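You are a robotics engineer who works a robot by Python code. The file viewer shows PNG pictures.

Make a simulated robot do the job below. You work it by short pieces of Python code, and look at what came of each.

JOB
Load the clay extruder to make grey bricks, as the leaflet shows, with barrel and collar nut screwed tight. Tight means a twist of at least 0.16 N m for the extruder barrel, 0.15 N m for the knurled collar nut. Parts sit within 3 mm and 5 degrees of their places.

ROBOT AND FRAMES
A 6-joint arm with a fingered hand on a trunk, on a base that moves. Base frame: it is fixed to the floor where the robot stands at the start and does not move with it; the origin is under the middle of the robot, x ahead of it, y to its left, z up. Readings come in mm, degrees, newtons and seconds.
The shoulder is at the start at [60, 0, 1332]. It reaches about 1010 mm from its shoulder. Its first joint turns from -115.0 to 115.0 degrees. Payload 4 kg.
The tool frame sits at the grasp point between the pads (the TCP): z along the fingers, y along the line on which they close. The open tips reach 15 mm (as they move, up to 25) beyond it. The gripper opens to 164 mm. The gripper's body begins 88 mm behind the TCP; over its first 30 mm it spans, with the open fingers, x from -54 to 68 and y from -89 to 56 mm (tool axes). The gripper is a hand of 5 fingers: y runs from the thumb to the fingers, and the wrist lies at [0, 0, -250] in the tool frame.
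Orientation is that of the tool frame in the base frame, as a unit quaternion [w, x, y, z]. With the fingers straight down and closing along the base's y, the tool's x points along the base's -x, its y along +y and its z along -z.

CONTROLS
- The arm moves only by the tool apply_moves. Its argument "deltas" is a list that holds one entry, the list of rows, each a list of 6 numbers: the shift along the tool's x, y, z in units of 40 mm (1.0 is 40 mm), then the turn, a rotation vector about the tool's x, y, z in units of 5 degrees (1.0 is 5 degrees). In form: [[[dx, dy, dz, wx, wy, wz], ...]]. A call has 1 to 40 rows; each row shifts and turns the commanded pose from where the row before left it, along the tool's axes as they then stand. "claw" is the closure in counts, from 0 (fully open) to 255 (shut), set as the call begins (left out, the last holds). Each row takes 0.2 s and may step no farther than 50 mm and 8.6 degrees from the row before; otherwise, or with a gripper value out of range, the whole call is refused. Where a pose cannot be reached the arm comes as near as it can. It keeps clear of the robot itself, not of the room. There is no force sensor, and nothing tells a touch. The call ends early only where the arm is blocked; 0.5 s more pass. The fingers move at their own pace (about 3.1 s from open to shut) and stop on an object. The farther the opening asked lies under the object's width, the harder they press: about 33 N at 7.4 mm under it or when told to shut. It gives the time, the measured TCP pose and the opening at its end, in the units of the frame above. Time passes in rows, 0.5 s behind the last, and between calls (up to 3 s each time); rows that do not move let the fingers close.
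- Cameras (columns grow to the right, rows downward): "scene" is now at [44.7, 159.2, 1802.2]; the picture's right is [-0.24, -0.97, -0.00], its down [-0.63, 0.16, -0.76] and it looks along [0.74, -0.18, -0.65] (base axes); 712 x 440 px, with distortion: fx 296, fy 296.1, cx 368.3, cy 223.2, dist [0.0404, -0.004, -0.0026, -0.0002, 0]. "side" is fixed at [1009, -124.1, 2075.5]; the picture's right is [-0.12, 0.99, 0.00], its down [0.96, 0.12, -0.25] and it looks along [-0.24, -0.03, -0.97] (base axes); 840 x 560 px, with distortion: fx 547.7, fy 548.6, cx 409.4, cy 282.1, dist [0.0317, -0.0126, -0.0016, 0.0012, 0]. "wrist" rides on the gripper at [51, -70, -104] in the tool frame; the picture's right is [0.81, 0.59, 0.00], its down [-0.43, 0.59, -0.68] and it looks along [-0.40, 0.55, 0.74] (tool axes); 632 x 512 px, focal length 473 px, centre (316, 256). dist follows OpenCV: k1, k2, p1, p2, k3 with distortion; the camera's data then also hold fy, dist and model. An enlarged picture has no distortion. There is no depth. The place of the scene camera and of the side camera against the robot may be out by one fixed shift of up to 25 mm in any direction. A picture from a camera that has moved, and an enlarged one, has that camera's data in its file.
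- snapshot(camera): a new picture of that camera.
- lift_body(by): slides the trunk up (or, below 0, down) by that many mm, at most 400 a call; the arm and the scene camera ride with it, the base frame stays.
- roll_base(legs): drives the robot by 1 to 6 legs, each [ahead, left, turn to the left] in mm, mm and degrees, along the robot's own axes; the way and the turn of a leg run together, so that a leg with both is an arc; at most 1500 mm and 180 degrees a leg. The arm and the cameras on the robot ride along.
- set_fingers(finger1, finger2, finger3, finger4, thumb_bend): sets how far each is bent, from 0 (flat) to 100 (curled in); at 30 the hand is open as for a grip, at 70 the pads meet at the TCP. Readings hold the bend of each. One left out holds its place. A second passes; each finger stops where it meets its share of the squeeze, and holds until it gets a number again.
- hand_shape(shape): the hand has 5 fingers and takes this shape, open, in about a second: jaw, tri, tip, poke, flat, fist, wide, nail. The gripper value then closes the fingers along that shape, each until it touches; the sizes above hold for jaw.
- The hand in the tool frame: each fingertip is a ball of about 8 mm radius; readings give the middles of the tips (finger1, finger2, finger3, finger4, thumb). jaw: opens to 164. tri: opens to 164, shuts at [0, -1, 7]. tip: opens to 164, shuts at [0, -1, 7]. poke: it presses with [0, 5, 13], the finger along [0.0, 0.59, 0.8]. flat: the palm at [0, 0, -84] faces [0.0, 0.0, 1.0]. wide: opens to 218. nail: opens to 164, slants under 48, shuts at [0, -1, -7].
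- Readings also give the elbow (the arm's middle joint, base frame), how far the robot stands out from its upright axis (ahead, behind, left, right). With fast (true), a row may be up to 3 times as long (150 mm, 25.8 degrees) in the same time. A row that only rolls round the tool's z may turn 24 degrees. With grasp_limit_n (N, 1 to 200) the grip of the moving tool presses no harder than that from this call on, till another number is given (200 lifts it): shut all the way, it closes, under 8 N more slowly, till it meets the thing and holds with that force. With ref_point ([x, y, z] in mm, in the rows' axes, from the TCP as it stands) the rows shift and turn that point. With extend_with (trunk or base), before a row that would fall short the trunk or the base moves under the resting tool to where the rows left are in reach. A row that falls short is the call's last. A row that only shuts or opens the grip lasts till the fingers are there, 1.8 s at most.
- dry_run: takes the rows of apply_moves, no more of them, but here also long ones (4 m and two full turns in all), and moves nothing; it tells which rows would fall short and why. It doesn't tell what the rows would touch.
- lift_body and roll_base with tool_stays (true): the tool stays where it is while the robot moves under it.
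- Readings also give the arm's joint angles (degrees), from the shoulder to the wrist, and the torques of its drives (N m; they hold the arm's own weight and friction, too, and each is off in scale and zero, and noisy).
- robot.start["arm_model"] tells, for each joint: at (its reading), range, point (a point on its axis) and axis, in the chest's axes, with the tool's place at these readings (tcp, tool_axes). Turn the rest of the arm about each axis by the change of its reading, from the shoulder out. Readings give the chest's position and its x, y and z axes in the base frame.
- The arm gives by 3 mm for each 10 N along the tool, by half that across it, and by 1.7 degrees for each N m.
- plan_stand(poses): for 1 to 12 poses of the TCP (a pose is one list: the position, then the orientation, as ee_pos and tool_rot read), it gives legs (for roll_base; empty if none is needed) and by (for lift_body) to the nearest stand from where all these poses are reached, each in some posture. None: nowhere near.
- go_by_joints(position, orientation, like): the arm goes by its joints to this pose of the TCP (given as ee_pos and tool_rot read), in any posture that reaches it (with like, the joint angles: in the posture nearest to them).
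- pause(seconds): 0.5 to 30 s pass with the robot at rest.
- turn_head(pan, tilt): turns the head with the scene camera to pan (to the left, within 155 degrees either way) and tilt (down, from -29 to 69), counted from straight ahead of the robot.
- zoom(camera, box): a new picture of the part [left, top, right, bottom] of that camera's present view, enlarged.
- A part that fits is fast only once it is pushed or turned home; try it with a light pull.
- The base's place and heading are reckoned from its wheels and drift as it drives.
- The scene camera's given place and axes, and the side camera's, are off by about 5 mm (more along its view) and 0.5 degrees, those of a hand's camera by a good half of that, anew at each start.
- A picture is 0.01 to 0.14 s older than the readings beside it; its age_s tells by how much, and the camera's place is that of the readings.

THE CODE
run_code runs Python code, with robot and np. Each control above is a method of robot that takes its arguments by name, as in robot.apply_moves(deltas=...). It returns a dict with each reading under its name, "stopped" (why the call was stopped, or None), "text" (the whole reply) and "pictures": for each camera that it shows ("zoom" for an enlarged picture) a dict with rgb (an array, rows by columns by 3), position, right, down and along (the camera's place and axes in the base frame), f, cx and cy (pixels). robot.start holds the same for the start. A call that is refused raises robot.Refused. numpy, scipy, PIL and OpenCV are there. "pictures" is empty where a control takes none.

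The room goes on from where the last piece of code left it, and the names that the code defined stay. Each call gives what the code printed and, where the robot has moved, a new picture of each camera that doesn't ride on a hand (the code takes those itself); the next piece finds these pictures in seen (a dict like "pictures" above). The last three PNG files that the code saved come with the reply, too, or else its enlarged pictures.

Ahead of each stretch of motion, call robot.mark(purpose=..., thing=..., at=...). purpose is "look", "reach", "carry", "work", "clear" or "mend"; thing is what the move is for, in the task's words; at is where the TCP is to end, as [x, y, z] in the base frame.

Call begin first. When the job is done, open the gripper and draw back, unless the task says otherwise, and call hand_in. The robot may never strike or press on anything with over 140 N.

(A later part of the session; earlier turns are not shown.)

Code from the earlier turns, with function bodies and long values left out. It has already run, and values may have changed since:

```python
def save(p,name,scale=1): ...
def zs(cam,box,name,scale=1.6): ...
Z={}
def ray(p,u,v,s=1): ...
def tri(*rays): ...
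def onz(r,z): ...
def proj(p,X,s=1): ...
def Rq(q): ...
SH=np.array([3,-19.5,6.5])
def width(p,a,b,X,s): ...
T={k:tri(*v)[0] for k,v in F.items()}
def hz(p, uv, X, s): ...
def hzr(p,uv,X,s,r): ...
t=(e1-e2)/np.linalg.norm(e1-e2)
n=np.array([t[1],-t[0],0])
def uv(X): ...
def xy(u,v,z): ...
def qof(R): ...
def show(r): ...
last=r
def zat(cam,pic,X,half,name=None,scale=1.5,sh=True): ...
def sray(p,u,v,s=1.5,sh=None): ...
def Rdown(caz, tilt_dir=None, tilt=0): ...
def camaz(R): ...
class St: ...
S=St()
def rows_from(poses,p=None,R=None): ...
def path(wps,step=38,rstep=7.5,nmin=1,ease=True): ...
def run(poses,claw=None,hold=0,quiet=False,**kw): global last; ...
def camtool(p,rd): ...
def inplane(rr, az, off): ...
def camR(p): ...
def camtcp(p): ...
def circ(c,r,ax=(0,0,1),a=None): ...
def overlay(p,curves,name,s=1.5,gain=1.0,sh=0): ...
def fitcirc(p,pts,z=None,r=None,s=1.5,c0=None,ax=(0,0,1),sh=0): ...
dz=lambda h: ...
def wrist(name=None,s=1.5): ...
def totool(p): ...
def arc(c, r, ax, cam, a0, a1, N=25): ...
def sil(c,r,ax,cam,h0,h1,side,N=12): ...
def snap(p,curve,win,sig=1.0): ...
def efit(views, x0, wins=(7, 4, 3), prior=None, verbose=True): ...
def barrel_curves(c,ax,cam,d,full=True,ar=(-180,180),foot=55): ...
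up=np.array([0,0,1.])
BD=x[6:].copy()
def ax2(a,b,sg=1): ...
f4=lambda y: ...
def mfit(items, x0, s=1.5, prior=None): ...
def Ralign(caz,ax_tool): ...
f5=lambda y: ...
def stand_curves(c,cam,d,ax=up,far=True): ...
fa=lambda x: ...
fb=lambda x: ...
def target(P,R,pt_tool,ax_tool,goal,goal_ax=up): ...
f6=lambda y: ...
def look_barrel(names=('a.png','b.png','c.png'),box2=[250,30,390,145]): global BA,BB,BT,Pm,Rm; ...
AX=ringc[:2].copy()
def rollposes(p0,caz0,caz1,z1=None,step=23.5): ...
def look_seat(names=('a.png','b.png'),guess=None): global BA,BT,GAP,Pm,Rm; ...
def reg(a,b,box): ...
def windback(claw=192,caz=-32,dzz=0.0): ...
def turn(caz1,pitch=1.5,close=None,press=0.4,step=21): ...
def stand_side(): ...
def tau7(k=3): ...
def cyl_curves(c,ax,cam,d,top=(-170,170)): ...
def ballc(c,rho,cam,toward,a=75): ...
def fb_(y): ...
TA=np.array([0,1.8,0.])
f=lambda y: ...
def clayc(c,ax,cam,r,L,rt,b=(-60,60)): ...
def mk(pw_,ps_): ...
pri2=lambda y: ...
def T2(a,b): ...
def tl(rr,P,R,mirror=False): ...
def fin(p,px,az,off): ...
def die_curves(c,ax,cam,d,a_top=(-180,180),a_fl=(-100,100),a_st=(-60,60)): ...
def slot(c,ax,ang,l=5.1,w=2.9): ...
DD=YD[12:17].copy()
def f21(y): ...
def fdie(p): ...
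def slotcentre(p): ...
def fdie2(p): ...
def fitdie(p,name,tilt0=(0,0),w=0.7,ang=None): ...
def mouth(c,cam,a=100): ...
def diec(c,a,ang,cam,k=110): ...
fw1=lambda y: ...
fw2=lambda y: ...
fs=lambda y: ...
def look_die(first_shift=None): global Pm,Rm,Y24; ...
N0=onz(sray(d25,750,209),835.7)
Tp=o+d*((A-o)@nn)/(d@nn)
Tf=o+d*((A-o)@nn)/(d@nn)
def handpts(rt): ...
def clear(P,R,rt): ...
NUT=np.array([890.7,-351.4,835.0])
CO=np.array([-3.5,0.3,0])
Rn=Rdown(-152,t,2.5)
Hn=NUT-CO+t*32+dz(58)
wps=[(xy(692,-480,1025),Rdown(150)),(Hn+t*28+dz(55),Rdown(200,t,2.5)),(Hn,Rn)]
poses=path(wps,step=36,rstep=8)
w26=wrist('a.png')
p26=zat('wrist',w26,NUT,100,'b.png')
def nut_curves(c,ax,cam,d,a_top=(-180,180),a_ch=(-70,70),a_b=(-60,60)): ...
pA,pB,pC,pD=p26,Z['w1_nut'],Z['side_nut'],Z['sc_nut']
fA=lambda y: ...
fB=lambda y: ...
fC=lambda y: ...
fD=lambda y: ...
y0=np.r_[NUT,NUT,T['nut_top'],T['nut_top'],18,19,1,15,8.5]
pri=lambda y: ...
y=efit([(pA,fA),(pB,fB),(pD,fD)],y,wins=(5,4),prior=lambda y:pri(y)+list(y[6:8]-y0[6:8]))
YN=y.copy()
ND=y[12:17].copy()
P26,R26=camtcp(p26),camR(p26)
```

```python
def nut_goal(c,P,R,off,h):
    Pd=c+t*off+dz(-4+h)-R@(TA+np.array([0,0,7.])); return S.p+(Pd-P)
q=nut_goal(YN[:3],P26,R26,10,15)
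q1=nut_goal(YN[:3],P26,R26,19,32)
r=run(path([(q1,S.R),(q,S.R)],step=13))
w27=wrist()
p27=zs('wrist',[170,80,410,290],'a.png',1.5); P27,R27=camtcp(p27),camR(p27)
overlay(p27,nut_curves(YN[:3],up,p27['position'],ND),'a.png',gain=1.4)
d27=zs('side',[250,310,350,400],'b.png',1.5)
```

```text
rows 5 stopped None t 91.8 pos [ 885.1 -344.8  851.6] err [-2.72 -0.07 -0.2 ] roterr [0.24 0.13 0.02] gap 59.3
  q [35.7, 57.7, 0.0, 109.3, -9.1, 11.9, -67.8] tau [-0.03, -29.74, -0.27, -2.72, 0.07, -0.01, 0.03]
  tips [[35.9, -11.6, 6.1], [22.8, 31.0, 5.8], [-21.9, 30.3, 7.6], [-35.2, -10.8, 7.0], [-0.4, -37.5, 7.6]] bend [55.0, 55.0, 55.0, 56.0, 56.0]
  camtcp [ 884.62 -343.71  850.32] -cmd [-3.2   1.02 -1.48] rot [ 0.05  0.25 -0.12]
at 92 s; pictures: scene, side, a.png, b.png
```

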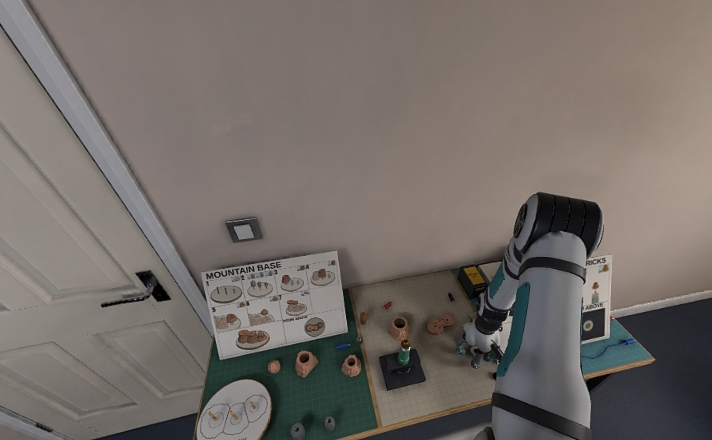

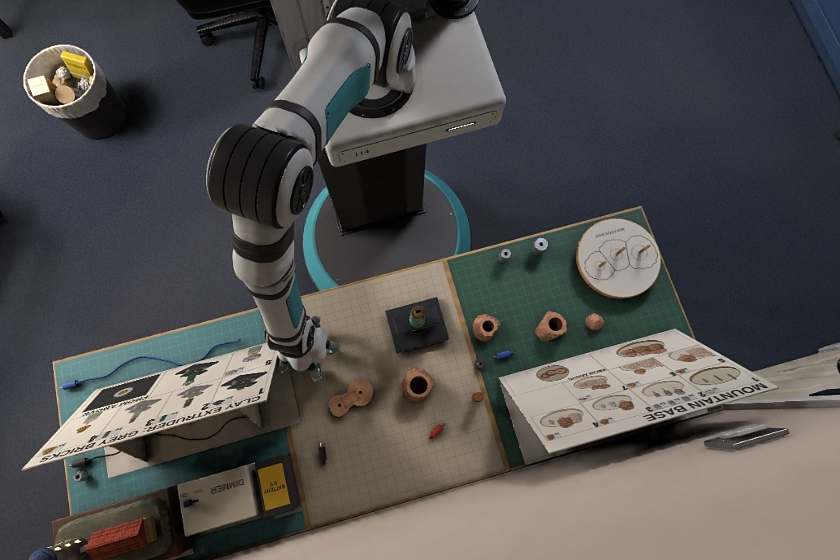

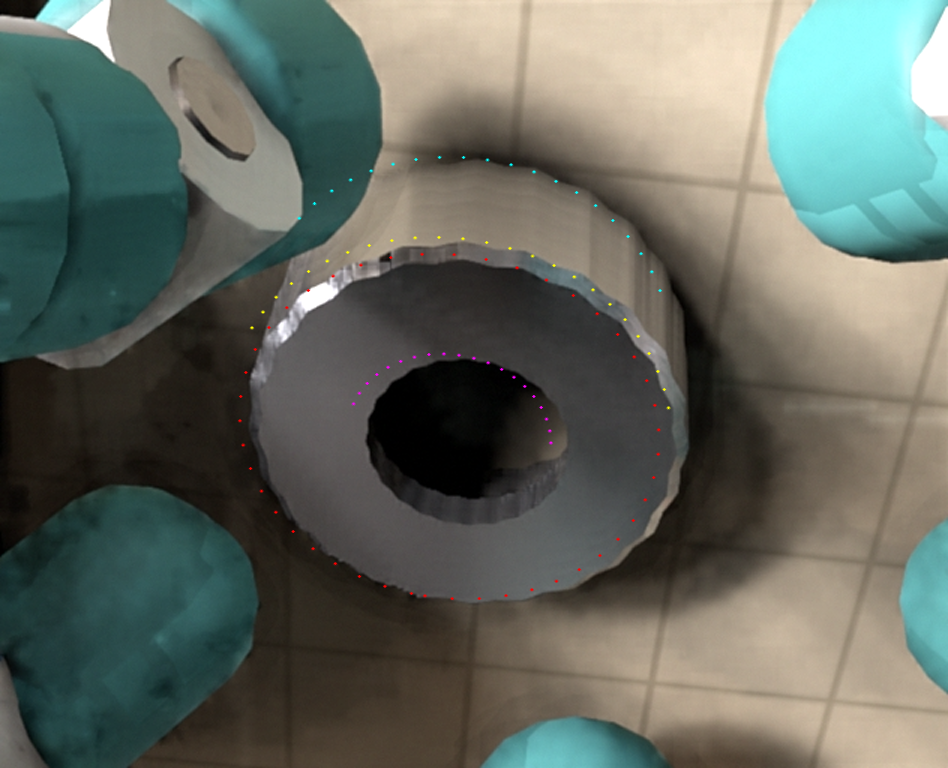

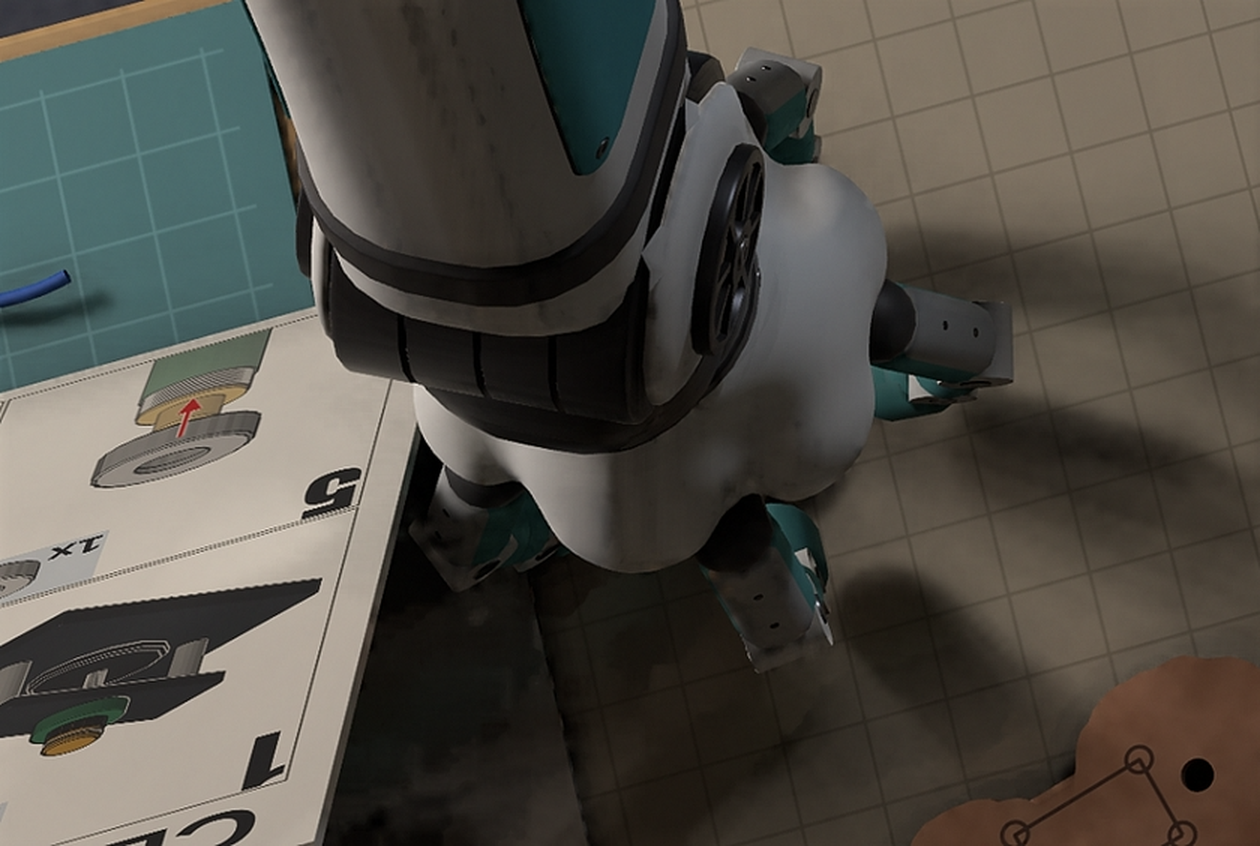

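```python
print('leaflet corner predicted',proj(d27,np.array([Tp,Tf+(Tp-Tf)*.5])+SH,1.5))
f=lambda y:nut_curves(y[0:3],up,p27['position'],ND)[:3]+[arc(y[0:3],ND[4],up,p27['position'],-180,180,N=60)]
y=mfit([(p27,f,{0:[(460,261),(258,430),(676,440),(480,601)],1:[(455,243)],2:[(470,158),(600,197)],3:[(468,359),(367,440),(568,440),(470,523)]})],YN[:3])
y=efit([(p27,f)],y,wins=(5,4)); overlay(p27,f(y),'a.png',gain=1.4)
N27=y.copy(); ring=P27+R27@(TA+[0,0,7]); print('ring - nut top (u,v,z)',uv(ring-N27))
print('clear now',clear(N0+(P27+R27@TA-N27),R27,37.5))
Pd=N27+t*8.5+dz(-4)-R27@(TA+np.array([0,0,7.])); print('clear then',clear(N0+(Pd+R27@TA-N27),R27,37.5))
for zt in (816,818,820):
    g2=[onz(ray(p27,*q,1.5),zt) for q in [(517,157),(745,188),(471,664),(653,682),(836,699)]]
    print(zt,np.linalg.norm(g2[0]-g2[1]),np.linalg.norm(g2[2]-g2[4])/2,np.linalg.norm(g2[1]-g2[3])/3)
```

```text
leaflet corner predicted [[314.77 840.71]
 [393.24 518.8 ]]
mfit [ 891.43 -350.6   832.32] rms 1.59
fit [ 891.93 -350.45  831.78] med px 0.73
 sd [0.06 0.03 0.11]
ring - nut top (u,v,z) [-2.88  9.93 11.49]
clear now (np.float64(4.2), np.float64(8.0))
clear then (np.float64(8.9), np.float64(4.4))
816 20.049005457933013 20.33603583903834 20.02994107269742
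818 19.760322873945537 20.043220348195458 19.74153299389689
820 19.471640289957993 19.75040485735258 19.453124915096332
at 92 s; pictures: a.png
```

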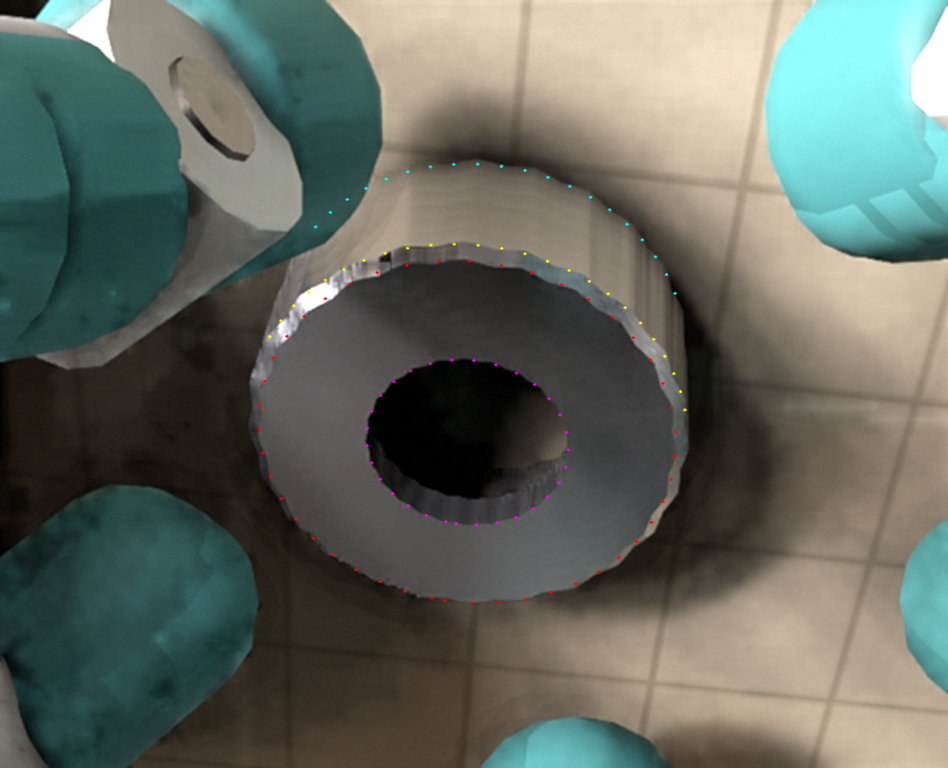

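```python
q=nut_goal(N27,P27,R27,9,0.3)
d=q-S.p
r=run([(S.p+d*[.7,.7,.3],S.R),(S.p+d*[1,1,.7],S.R),(q,S.R)])
p28=robot.zoom(camera='wrist',box=[170,110,410,320])['pictures']['zoom']; P28,R28=camtcp(p28),camR(p28)
def fitnut(p,c0,tilt=None,wins=(14,9,5,4),name='a.png',a_b=(-35,35)):
    def f(y):
        a=up if tilt is None else ax2(y[3],y[4])
        return nut_curves(y[0:3],a,p['position'],ND,a_ch=(-45,45),a_b=a_b)[:3]+[arc(y[0:3],ND[4],a,p['position'],-180,180,N=90)]
    y=efit([(p,f)],c0 if tilt is None else [*c0,*tilt],wins=wins); overlay(p,f(y),name,gain=1.4); return y
N28=fitnut(p28,P28+R28@(R27.T@(N27-P27-d)))
ring=P28+R28@(TA+[0,0,7]); e=uv(ring-N28); print('ring - nut top (u,v,z)',e)
if abs(e[0])<2.5 and 6<e[1]<11.5 and -5.5<e[2]<-2.5:
    r=run([(S.p,S.R)],claw=255,hold=4,grasp_limit_n=12)
    p29=zs('wrist',[200,110,440,320],'b.png',1.5)
```

```text
rows 3 stopped None t 92.9 pos [ 888.7 -342.7  839.1] err [-2.14  1.79  2.49] roterr [0.49 0.2  0.16] gap 59.6
  q [35.5, 60.2, 0.0, 107.0, -8.4, 11.9, -68.3] tau [0.55, -26.77, -0.46, -2.42, 0.16, -0.6, 0.01]
  tips [[36.5, -12.8, 6.1], [22.7, 30.2, 6.8], [-22.3, 29.4, 6.3], [-35.2, -10.8, 7.0], [-0.4, -37.5, 7.6]] bend [55.0, 56.0, 56.0, 56.0, 56.0]
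fit [ 894.99 -351.53  828.91] med px 1.69
 sd [0.09 0.04 0.14]
ring - nut top (u,v,z) [-1.76  9.51  1.23]
at 93 s; pictures: scene, side, a.png
```

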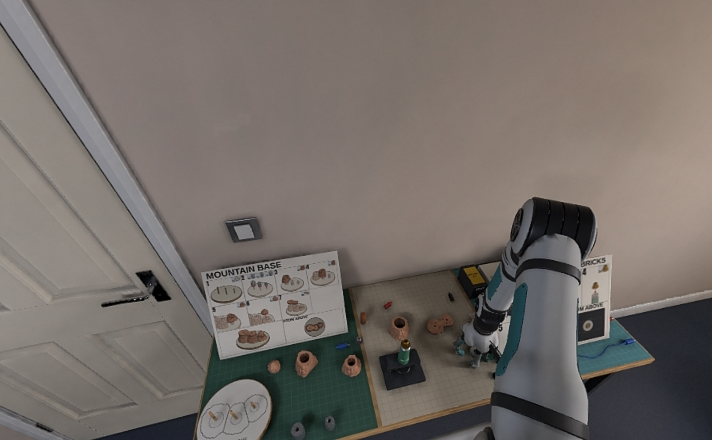

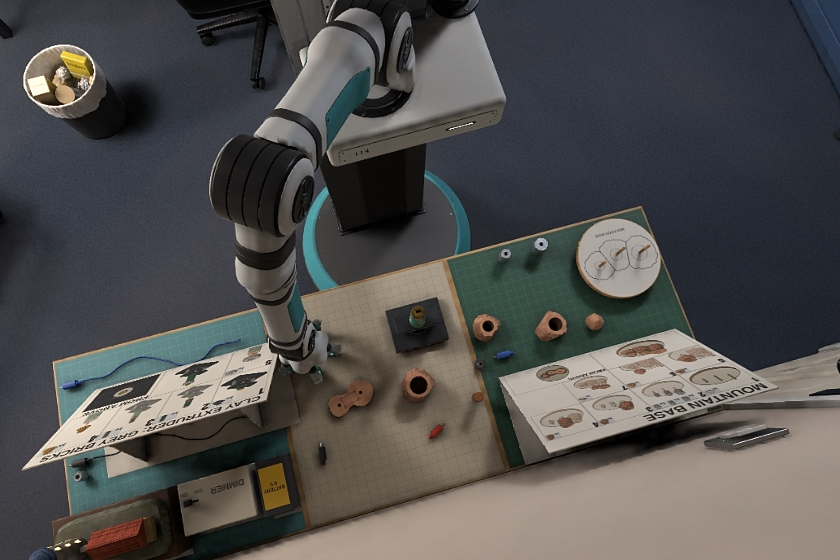

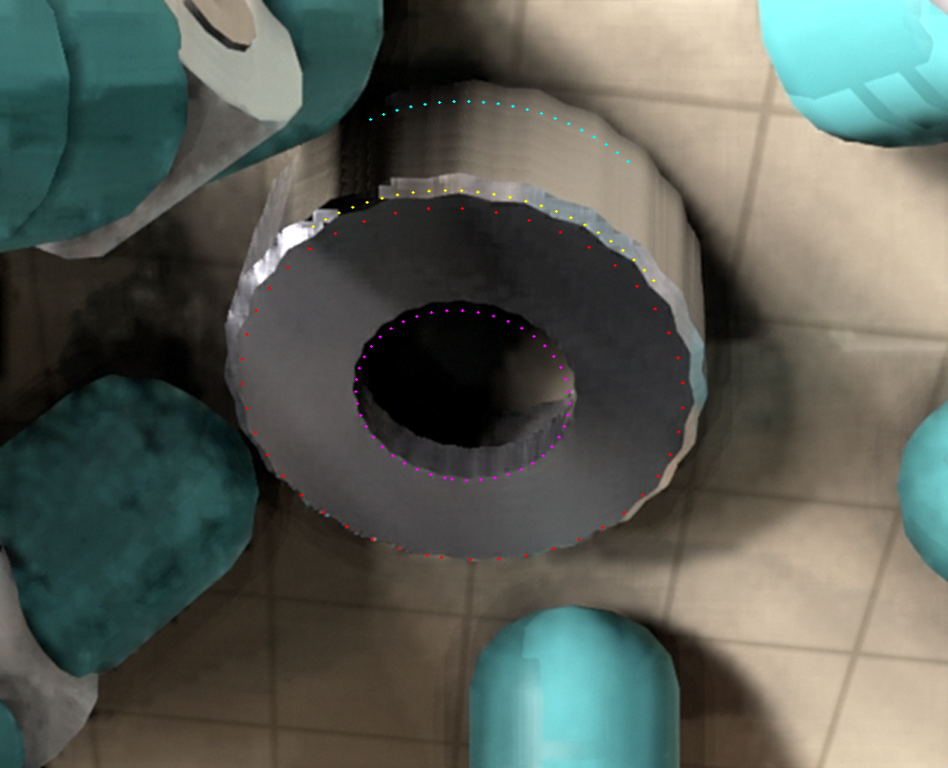

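```python
f=lambda y:nut_curves(y[0:3],up,p28['position'],ND)[:3]+[arc(y[0:3],ND[4],up,p28['position'],-180,180,N=60)]
y=mfit([(p28,f,{0:[(455,194),(237,380),(693,390),(480,559)],1:[(450,174)],2:[(470,81),(620,130)],3:[(460,301),(353,390),(576,392),(470,481)]})],N27)
N28=fitnut(p28,y,wins=(5,4))
ring=P28+R28@(TA+[0,0,7]); e=uv(ring-N28); print('ring - nut top (u,v,z)',e)
for tp in last['fingertips']:
    X=P28+R28@(TA+np.array(tp)); print(uv(X-N28),np.linalg.norm((X-N28)[:2]))
d28=zs('side',[250,310,350,400],'b.png',1.5)
print(clear(N0+(P28+R28@TA-N28),R28,37.5))
```

```text
mfit [ 891.18 -352.75  833.26] rms 1.51
fit [ 891.62 -352.62  832.67] med px 0.64
 sd [0.05 0.02 0.08]
ring - nut top (u,v,z) [ 1.77  9.24 -2.53]
[-32.03  28.06  -2.16] 42.58837285189118
[ 9.28 46.25 -3.71] 47.17292169815269
[38.56 12.11 -2.09] 40.415328286796054
[ 17.06 -24.23  -1.37] 29.62883271721662
[-26.02 -15.95  -2.09] 30.518460581409546
(np.float64(9.8), np.float64(4.3))
at 93 s; pictures: a.png, b.png
```

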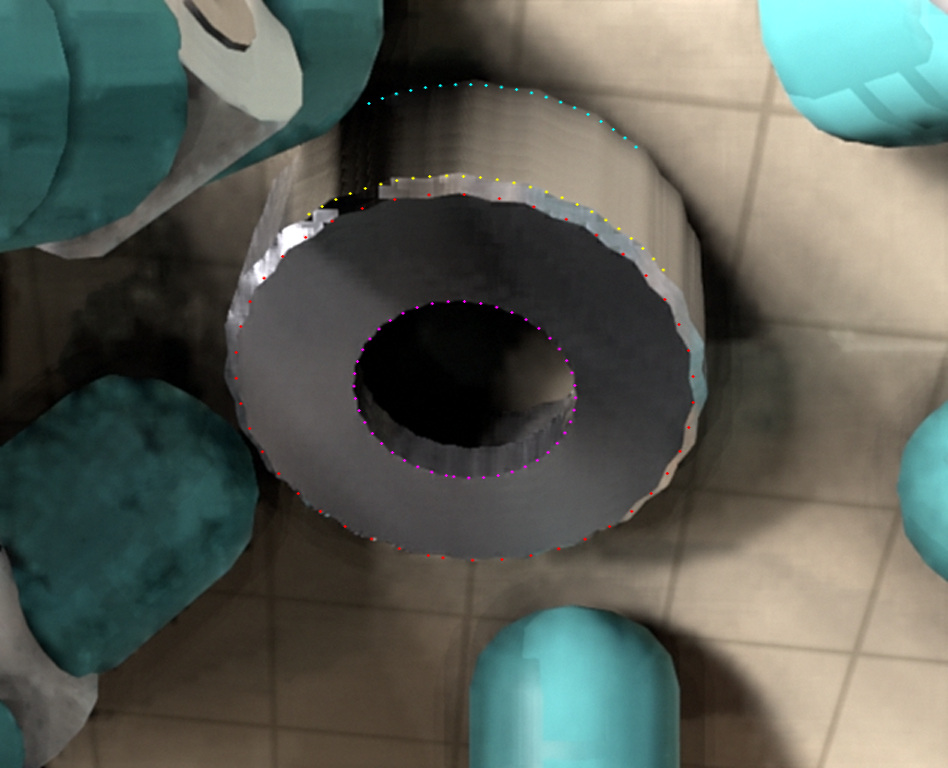

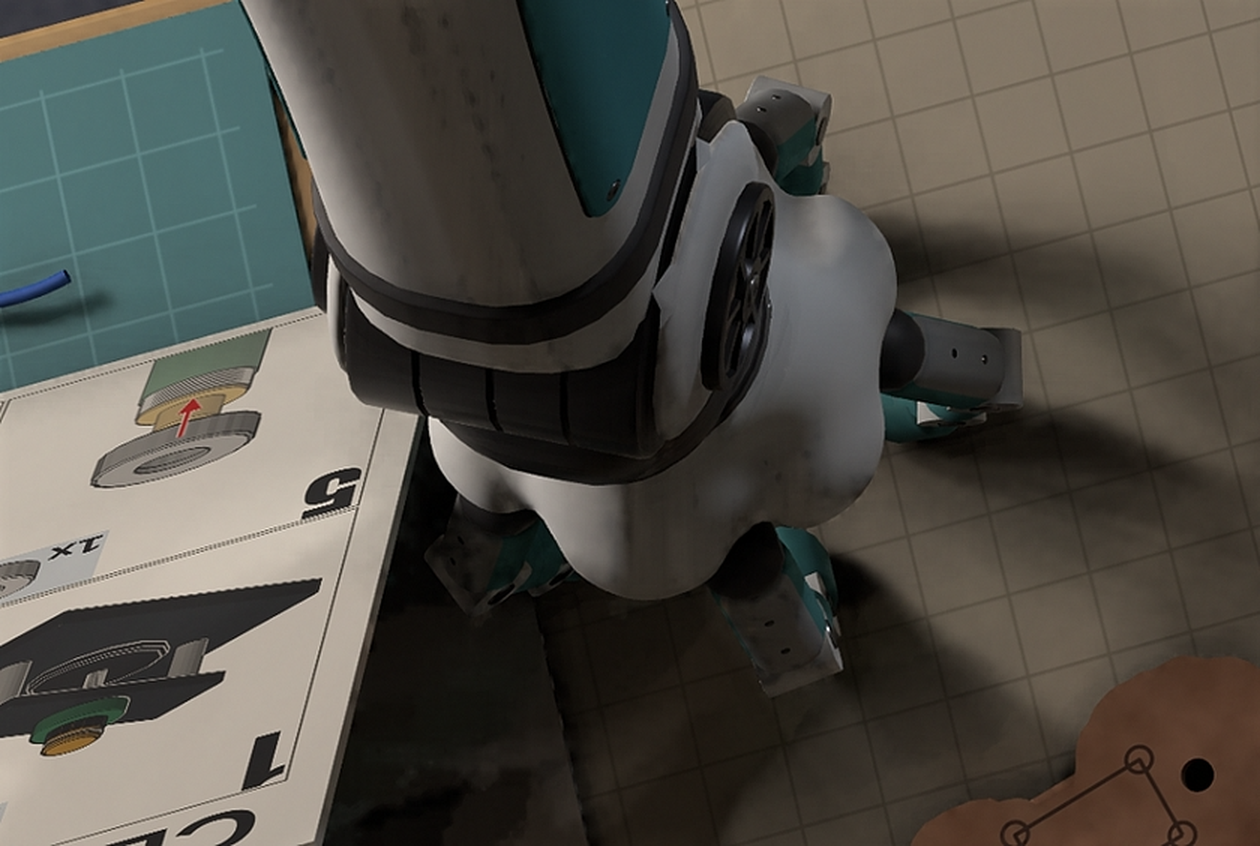

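```python
q=S.p+dz(1.9)-n*1.2
r=run([(q,S.R)],claw=255,hold=4,grasp_limit_n=12)
p29=zs('wrist',[200,110,440,320],'b.png',1.5)
```

```text
rows 5 stopped None t 94.4 pos [ 886.5 -344.1  838.7] err [-3.23  0.84  0.19] roterr [0.27 0.25 0.16] gap 33.7
  q [35.6, 59.9, 0.0, 107.4, -8.8, 11.7, -67.9] tau [0.21, -29.07, -0.43, -2.5, -0.01, -0.38, 0.04]
  tips [[22.9, -7.0, 7.1], [16.5, 21.9, 7.7], [-15.7, 23.7, 7.3], [-23.5, -7.7, 7.4], [-0.9, -24.0, 5.5]] bend [62.0, 61.0, 60.0, 61.0, 62.0]
at 94 s; pictures: scene, side, b.png
```

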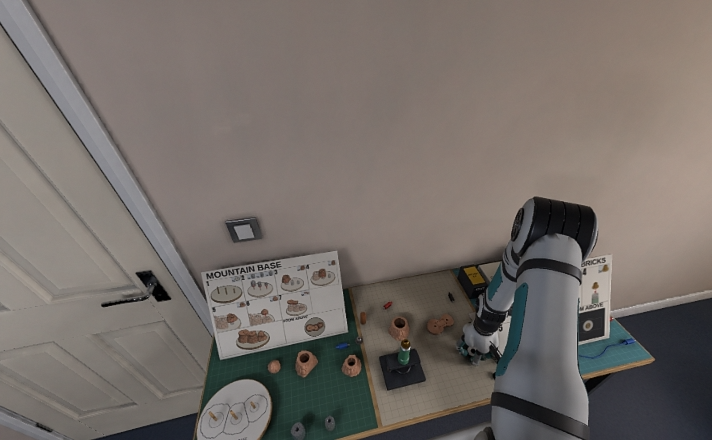

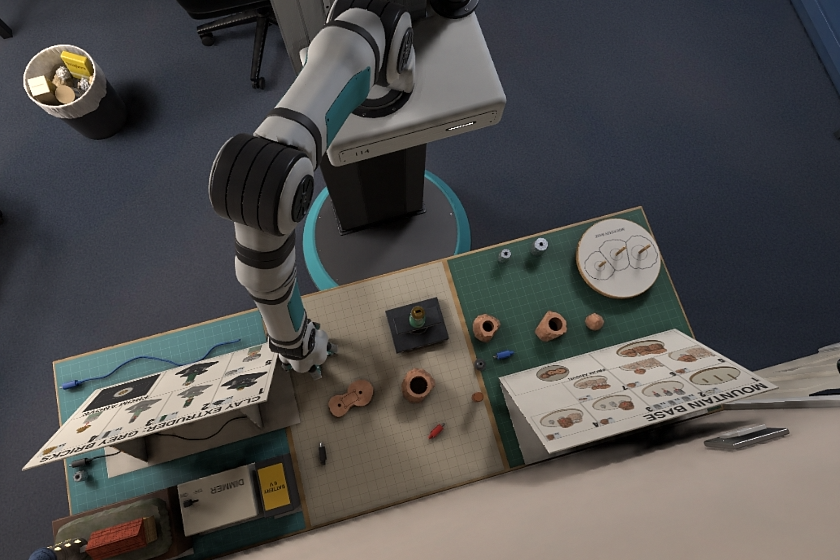

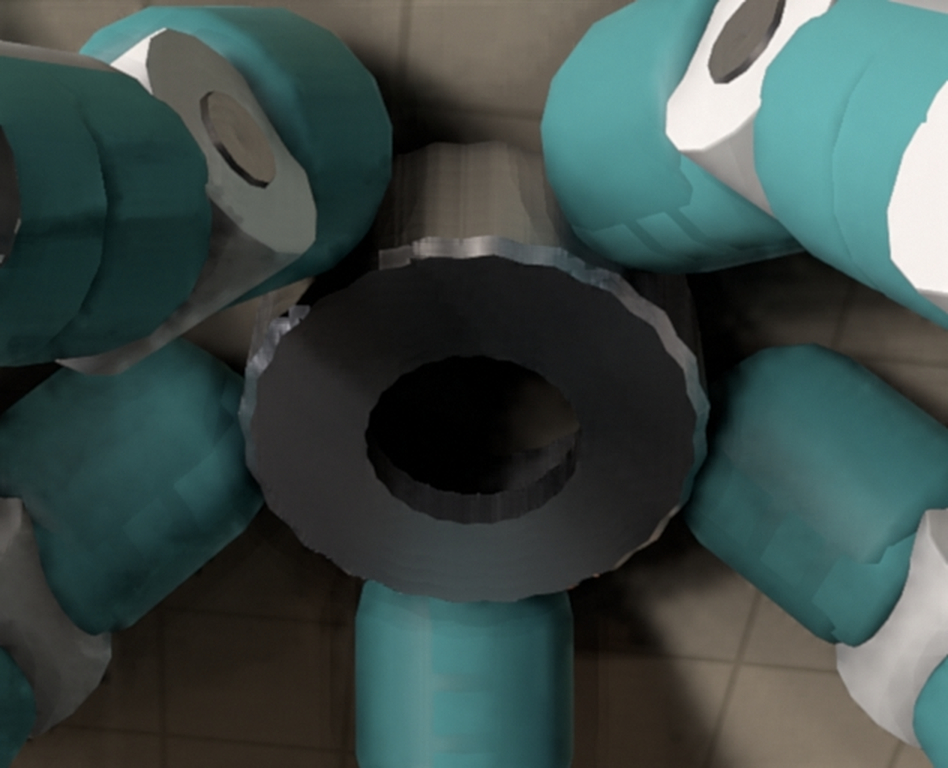

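```python
P29,R29=camtcp(p29),camR(p29)
f=lambda y:nut_curves(y[0:3],ax2(y[3],y[4]),p29['position'],ND)[:3]+[arc(y[0:3],ND[4],ax2(y[3],y[4]),p29['position'],-180,180,N=60)]
y=mfit([(p29,f,{0:[(470,255),(253,420),(697,430),(480,600)],1:[(470,237)],2:[(470,142),(400,157),(535,156)],3:[(470,356),(366,432),(580,435),(474,523)]})],[*(P29+R29@[0,2,4]),0,0])
y=fitnut(p29,y[:3],tilt=y[3:],wins=(5,4),a_b=(-18,18),name='c.png')
a=ax2(y[3],y[4]);a/=np.linalg.norm(a); NT=R29.T@(y[:3]-P29); NA=R29.T@a; print(NT,NA*57.3)
p0=S.p.copy()
Rh=Ralign(-40,NA)
H=np.r_[AX+np.array([-0.3,0.3]),1047]
robot.mark(purpose='carry',thing='knurled collar nut',at=[795.5,-113.5,993])
wps=[(p0+dz(8)+t*3,S.R),(p0+dz(45)+t*24,S.R),(p0+dz(135)+t*85,Rdown(-130,t,2)),(H-t*60+dz(2),Rdown(-62)),(H,Rh)]
poses=path(wps,step=34,rstep=8)
for q,Q in poses: print(uv(q),round(camaz(Q)),tuple(map(float,clear(q+(N0-NUT)+[-2,0,0],Q,27))))
```

```text
mfit [ 889.83 -341.8   832.22   -0.78    1.12] rms 1.54
fit [ 889.26 -342.16  833.11   -0.04    0.42] med px 0.68
 sd [0.07 0.04 0.11 0.13 0.16]
[-1.24  4.12  4.92] [ -1.1   -1.3  -57.28]
[ 691.48 -650.8   854.5 ] -152 (9.6, 11.4)
[ 691.48 -632.95  884.59] -152 (18.5, 33.5)
[ 691.43 -613.11  917.01] -145 (39.9, 58.2)
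[ 691.37 -592.34  948.92] -138 (64.8, 84.0)
[ 691.46 -573.88  972.26] -131 (88.5, 105.6)
[ 691.72 -559.1   987.04] -122 (108.6, 121.8)
[ 692.03 -546.35 1000.85] -114 (116.8, 135.9)
[ 692.37 -534.95 1013.46] -106 (124.7, 148.5)
[ 692.74 -524.23 1024.59] -98 (133.0, 160.1)
[ 693.12 -513.53 1033.97] -90 (142.3, 164.2)
[ 693.49 -502.19 1041.32] -81 (153.4, 163.5)
[ 693.83 -489.54 1046.36] -73 (167.0, 164.7)
[ 694.13 -474.91 1048.81] -65 (183.8, 169.1)
[ 694.33 -457.07 1048.97] -57 (205.3, 179.2)
[ 694.32 -434.74 1048.55] -49 (231.9, 196.9)
[ 694.26 -417.65 1047.68] -43 (244.4, 212.4)
[ 694.23 -408.98 1047.  ] -40 (251.1, 220.8)
at 94 s; pictures: c.png
```

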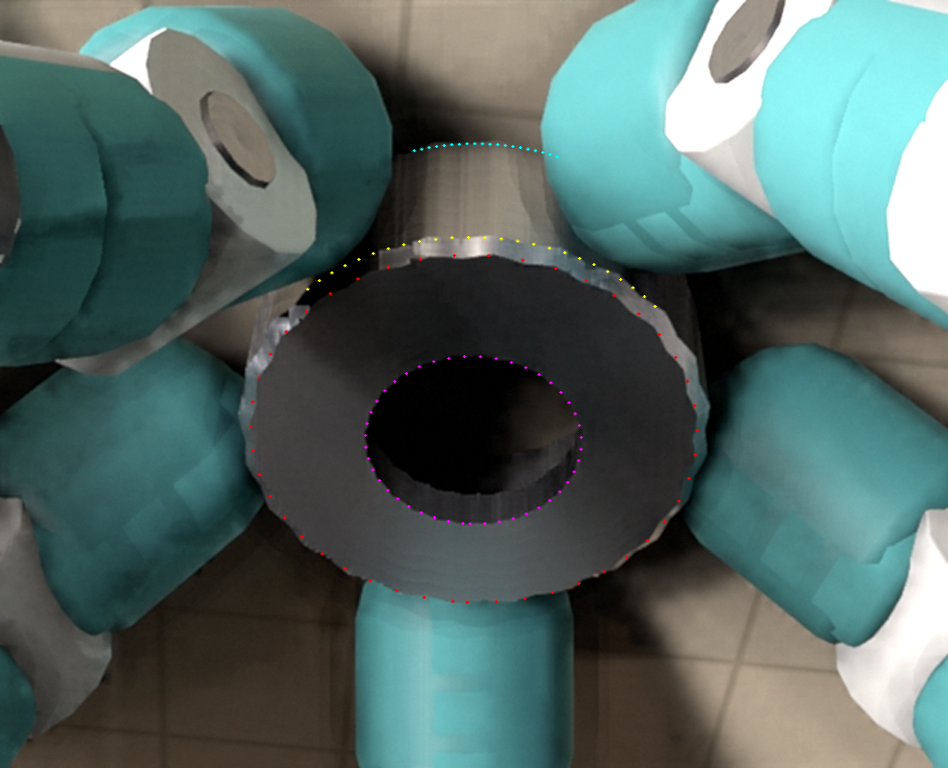

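```python
poses=[(p0+dz(4)+t*1,S.R)]+poses
r=run(poses)
p30=zs('wrist',[200,30,440,320],'a.png',1.5); P30,R30=camtcp(p30),camR(p30)
s30=robot.zoom(camera='scene',box=[386,324,426,362])['pictures']['zoom']; save(s30,'b.png',1.5)
d30=zs('side',[240,325,340,440],'c.png',1.0)
```

```text
rows 18 stopped None t 99.2 pos [ 793.6 -115.7 1048.5] err [-4.04 -1.72  1.5 ] roterr [0.16 0.11 0.12] gap 33.4
  q [4.4, 20.2, 0.0, 134.8, 1.7, 23.2, -159.0] tau [0.6, -21.05, -0.17, -4.18, 0.11, -0.11, -0.05]
  tips [[22.5, -7.0, 5.7], [14.8, 21.1, 6.9], [-14.9, 21.8, 6.0], [-22.6, -7.0, 6.1], [0.0, -22.1, 6.0]] bend [63.0, 62.0, 61.0, 63.0, 62.0]
at 99 s; pictures: scene, side, a.png, b.png, c.png
```

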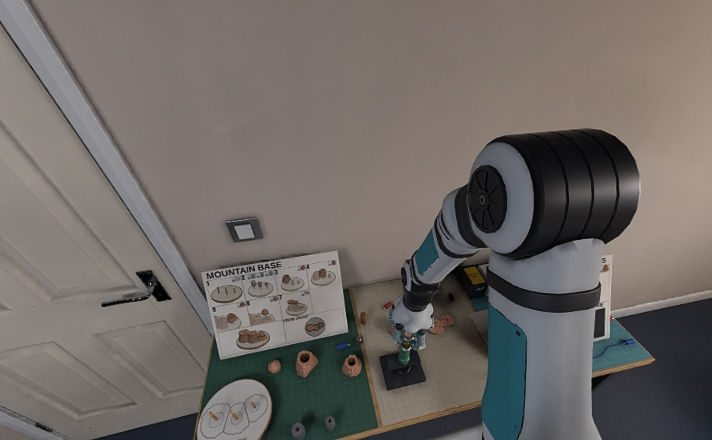

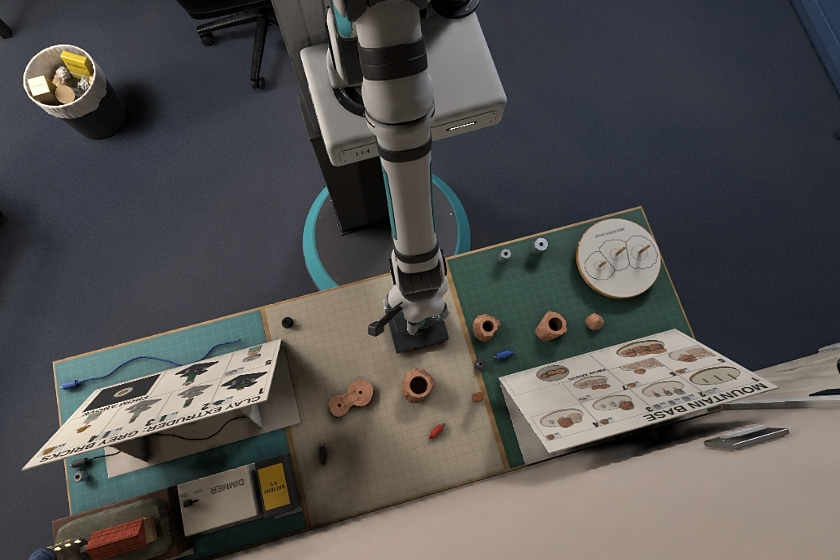

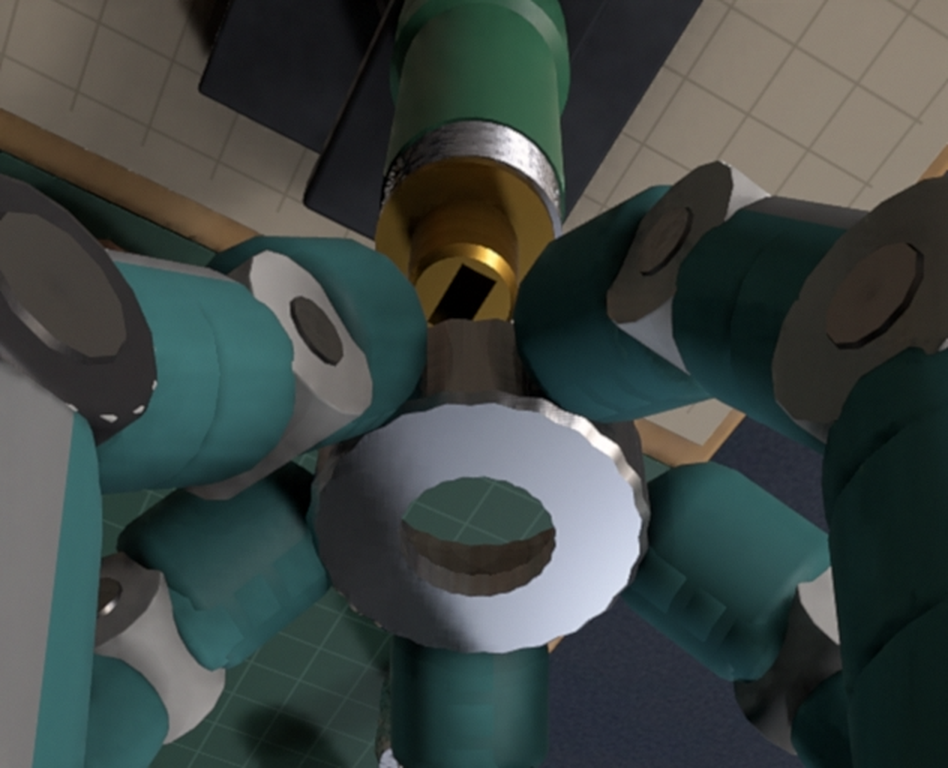

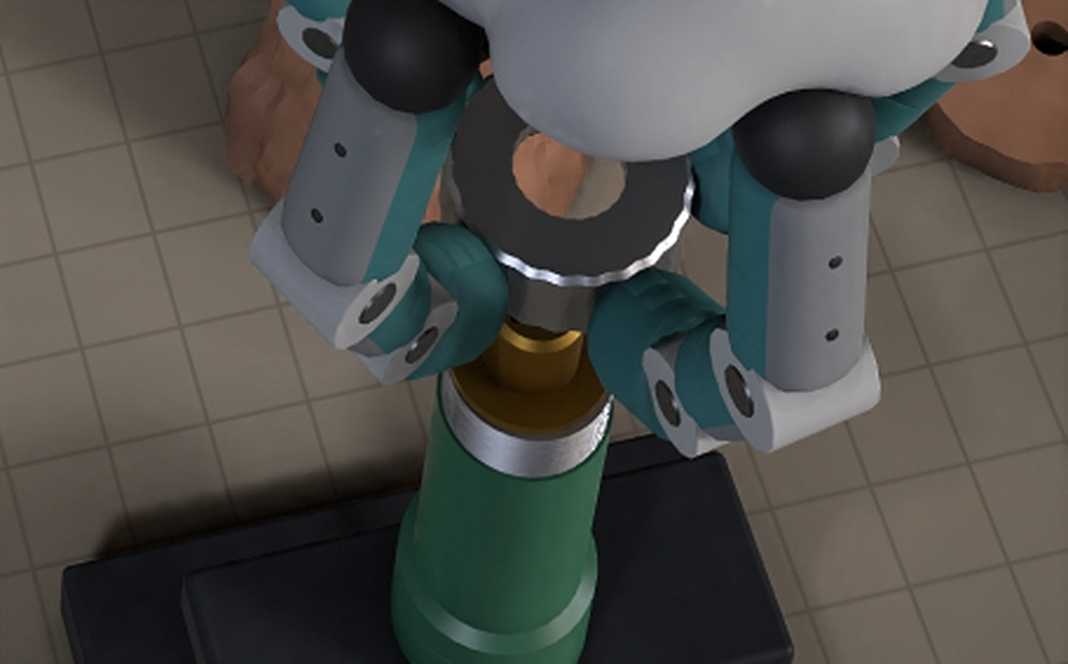

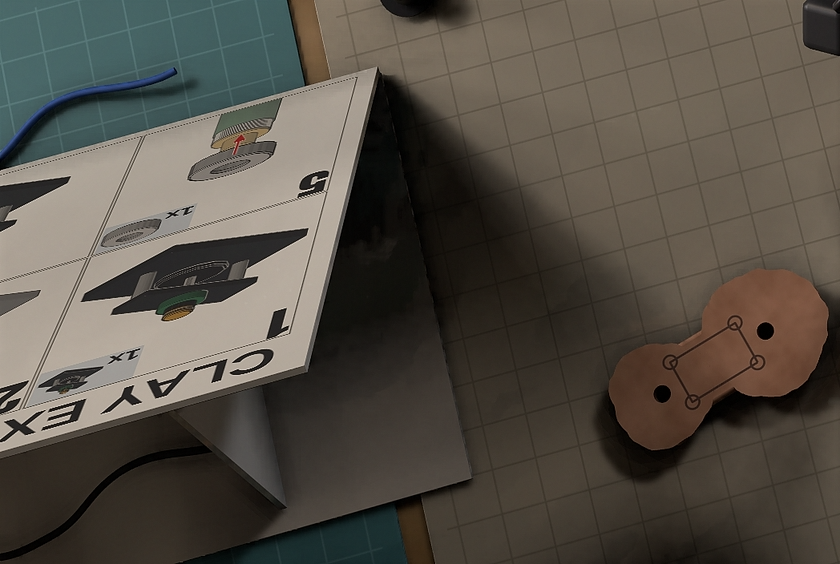

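```python
def barrel_low(c,cam,a_th=55,a_f=55):
    return [arc(c-up*BD[2],BD[0],up,cam,-a_th,a_th),arc(c-up*BD[3],17,up,cam,-a_f,a_f),arc(c-up*BD[5],14.1,up,cam,-45,45),sil(c,14.1,up,cam,-25,-50,1),sil(c,14.1,up,cam,-25,-50,-1)]
def nutc(c,a,cam,top=(-180,180),hole=(-180,180),b=(-14,14)):
    return nut_curves(c,a,cam,ND,a_top=top,a_ch=(-50,50),a_b=b)[:3]+[arc(c,ND[4],a,cam,*hole,N=70)]
def die_top(c,cam,k=80):
    return [arc(c,DD[0],up,cam,-k,k),arc(c-up*DD[2],DD[1],up,cam,-60,60),arc(c-up*DD[3],DD[4],up,cam,-60,60)]
cw,cs_=p30['position'],s30['position']
# y: mouth(3), nut top(3), tilt(2), shift(3), die top(3)
fw=lambda y:[barrel_low(y[:3],cw)[i] for i in (0,2,3,4)]+nutc(y[3:6],ax2(y[6],y[7]),cw)+die_top(y[11:14],cw)
fs=lambda y:barrel_low(y[:3]+y[8:11],cs_)+nutc(y[3:6]+y[8:11],ax2(y[6],y[7]),cs_,top=(-100,100),hole=(-100,100),b=(-12,12))+die_top(y[11:14]+y[8:11],cs_,40)
y0=np.r_[795.5,-113.5,979.5,P30+R30@NT,0,0,-1,-21,13,796,-113,996.6]
pri=lambda y:[(y[10]-13)*.5,(y[13]-y[2]-17.1)*3]
y=mfit([(p30,fw,{0:[(478,120),(420,137),(535,146)],1:[(485,9)],4:[(475,404),(319,525),(642,530),(480,652)],5:[(475,392)],6:[(475,319)],7:[(480,477),(401,533),(556,537),(480,596)],8:[(466,258),(420,285),(508,285)],9:[(466,243)],10:[(470,163),(400,187),(535,195)]}),
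        (s30,fs,{0:[(530,477),(470,450)],1:[(500,654),(440,632),(570,632)],2:[(503,634)],5:[(570,277),(457,160),(688,195)],6:[(570,287)],7:[(555,331)],8:[(570,219),(513,165),(626,175)],10:[(538,353)],11:[(530,433),(470,405)]})],y0,prior=pri)
y=efit([(p30,fw),(s30,fs)],y,wins=(4,3),prior=pri)
overlay(p30,fw(y),'a.png',gain=1.3);overlay(s30,fs(y),'b.png',gain=1.8)
a=ax2(y[6],y[7]);a/=np.linalg.norm(a); NT=R30.T@(y[3:6]-P30); NA=R30.T@a; Y30=y.copy()
print('nut top - mouth',y[3:6]-y[:3],'die top - mouth',y[11:14]-y[:3],'nut in tool',NT,NA*57.3)
```

```text
mfit [ 794.23 -112.68  975.9   790.65 -113.24 1043.4    -1.31    0.25    2.76  -22.08   12.98  794.51 -111.99  993.3 ] rms 1.65
fit [ 795.24 -113.04  977.47  791.56 -113.61 1044.61   -0.73    1.41   -1.25  -21.22   17.47  795.53 -112.67  995.65] med px 0.54
 sd [0.06 0.07 0.23 0.08 0.06 0.13 0.14 0.16 0.67 0.09 1.22 0.06 0.06 0.17]
nut top - mouth [-3.68 -0.57 67.14] die top - mouth [ 0.29  0.36 18.18] nut in tool [-0.53  3.78  3.01] [ -2.41  -0.63 -57.24]
at 99 s; pictures: a.png, b.png
```

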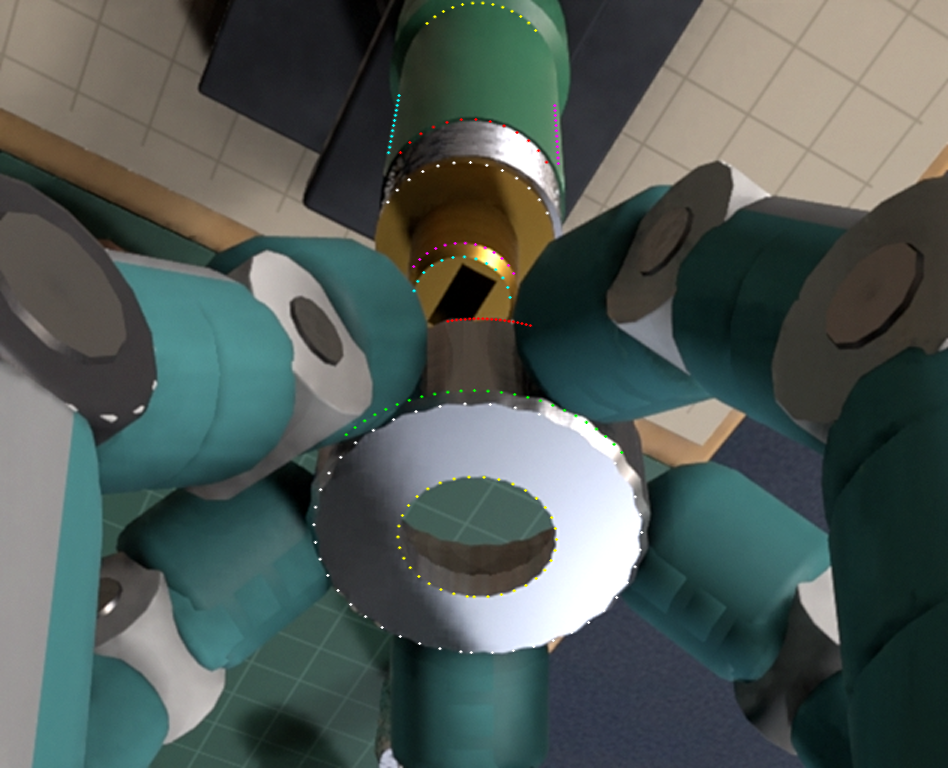

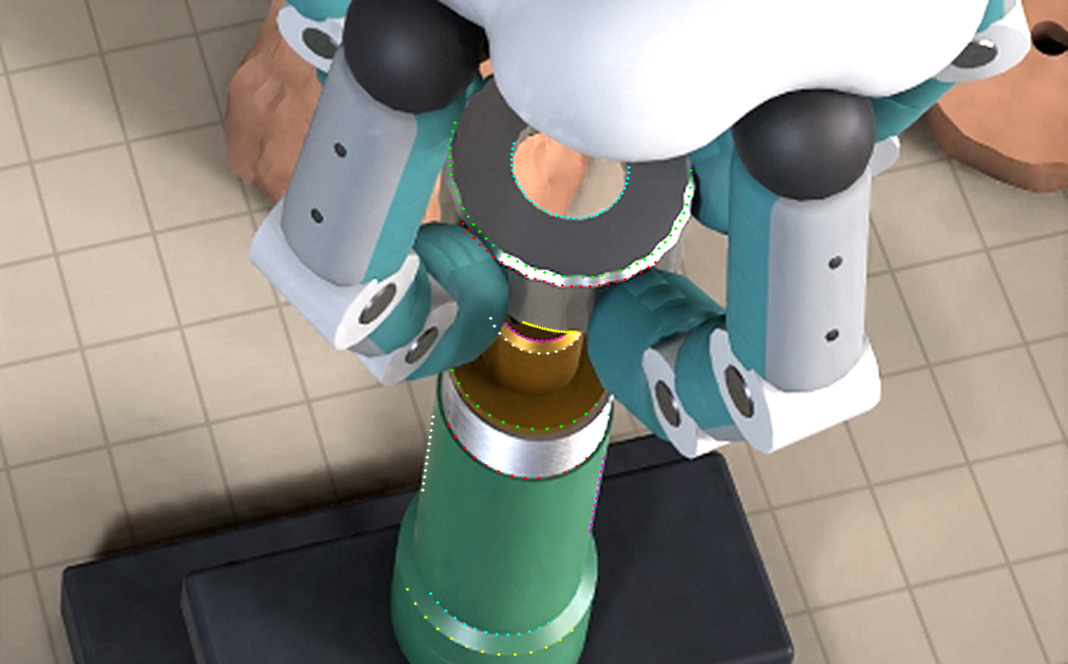

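```python
goal=np.r_[(Y30[:2]+Y30[11:13])/2,Y30[2]+24]
q,Q=target(P30,R30,NT,NA,goal)
r=run(path([(q+dz(14),Q),(q,Q)],step=11))
def look_nut(die=False,tag=''):
    global Y30,Pm,Rm,NT,NA
    pw1=robot.zoom(camera='wrist',box=[200,30,440,320])['pictures']['zoom']
    ps_=robot.zoom(camera='scene',box=[386,324,426,362])['pictures']['zoom']
    Pm,Rm=camtcp(pw1),camR(pw1); cw,cs_=pw1['position'],ps_['position']
    def blw(c): return [arc(c-up*BD[3],17,up,cw,-60,60),arc(c-up*BD[5],14.1,up,cw,-45,45),sil(c,14.1,up,cw,-45,-58,1),sil(c,14.1,up,cw,-45,-58,-1),arc(c-up*(BD[4]+13.2),17,up,cw,-60,60)]
    def bls(c): return [arc(c-up*BD[3],17,up,cs_,-55,55),arc(c-up*BD[5],14.1,up,cs_,-45,45),sil(c,14.1,up,cs_,-42,-58,1),sil(c,14.1,up,cs_,-42,-58,-1)]
    fw=lambda y:blw(y[:3])+nutc(y[3:6],ax2(y[6],y[7]),cw,hole=(-100,100) if die else (-180,180))
    fs=lambda y:bls(y[:3]+y[8:11])+nutc(y[3:6]+y[8:11],ax2(y[6],y[7]),cs_,top=(-75,75),hole=(-60,60),b=(-10,10))
    y0=Y30[:11].copy(); y0[3:6]=Pm+Rm@NT; y0[6:8]=(Rm@NA)[:2]*57.3
    yb=efit([(pw1,blw)],y0[:3],wins=(10,7,4),prior=lambda b:[(b[2]-y0[2])*2],verbose=False)
    y0[8:11]+=y0[:3]-yb; y0[:3]=yb
    y=efit([(pw1,fw),(ps_,fs)],y0,wins=(6,4,3),prior=lambda y:[(y[10]-y0[10])*1])
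    a=ax2(y[6],y[7]);a/=np.linalg.norm(a); NT=Rm.T@(y[3:6]-Pm); NA=Rm.T@a
    overlay(pw1,fw(y),'a.png',gain=1.3);overlay(ps_,fs(y),'b.png',gain=1.8)
    print('nut top - mouth',y[3:6]-y[:3],'tilt',y[6:8],'nut in tool',NT,NA*57.3); Y30=np.r_[y,Y30[11:]]
    return y[3:6]-y[:3]
off=look_nut()
```

```text
rows 5 stopped None t 100.7 pos [ 797.4 -112.5 1004.3] err [-4.1   0.8   0.51] roterr [-0.02 -0.25  0.13] gap 33.4
  q [5.3, 28.4, 0.0, 132.6, 7.0, 17.5, -165.0] tau [0.63, -22.24, -0.57, -3.21, 0.14, -0.27, -0.11]
  tips [[22.5, -7.0, 5.7], [14.8, 21.1, 6.9], [-14.9, 21.8, 6.0], [-22.6, -7.0, 6.1], [0.0, -22.1, 6.0]] bend [63.0, 62.0, 61.0, 63.0, 62.0]
fit [ 796.07 -113.85  978.13  795.59 -110.08 1000.27   -0.21   -0.34   -8.76  -19.69   30.84] med px 0.78
 sd [0.08 0.06 0.24 0.08 0.07 0.13 0.16 0.18 1.18 0.13 2.28]
nut top - mouth [-0.48  3.77 22.13] tilt [-0.21 -0.34] nut in tool [-0.67  4.06  3.36] [ -2.08  -0.64 -57.26]
at 101 s; pictures: scene, side, a.png, b.png
```

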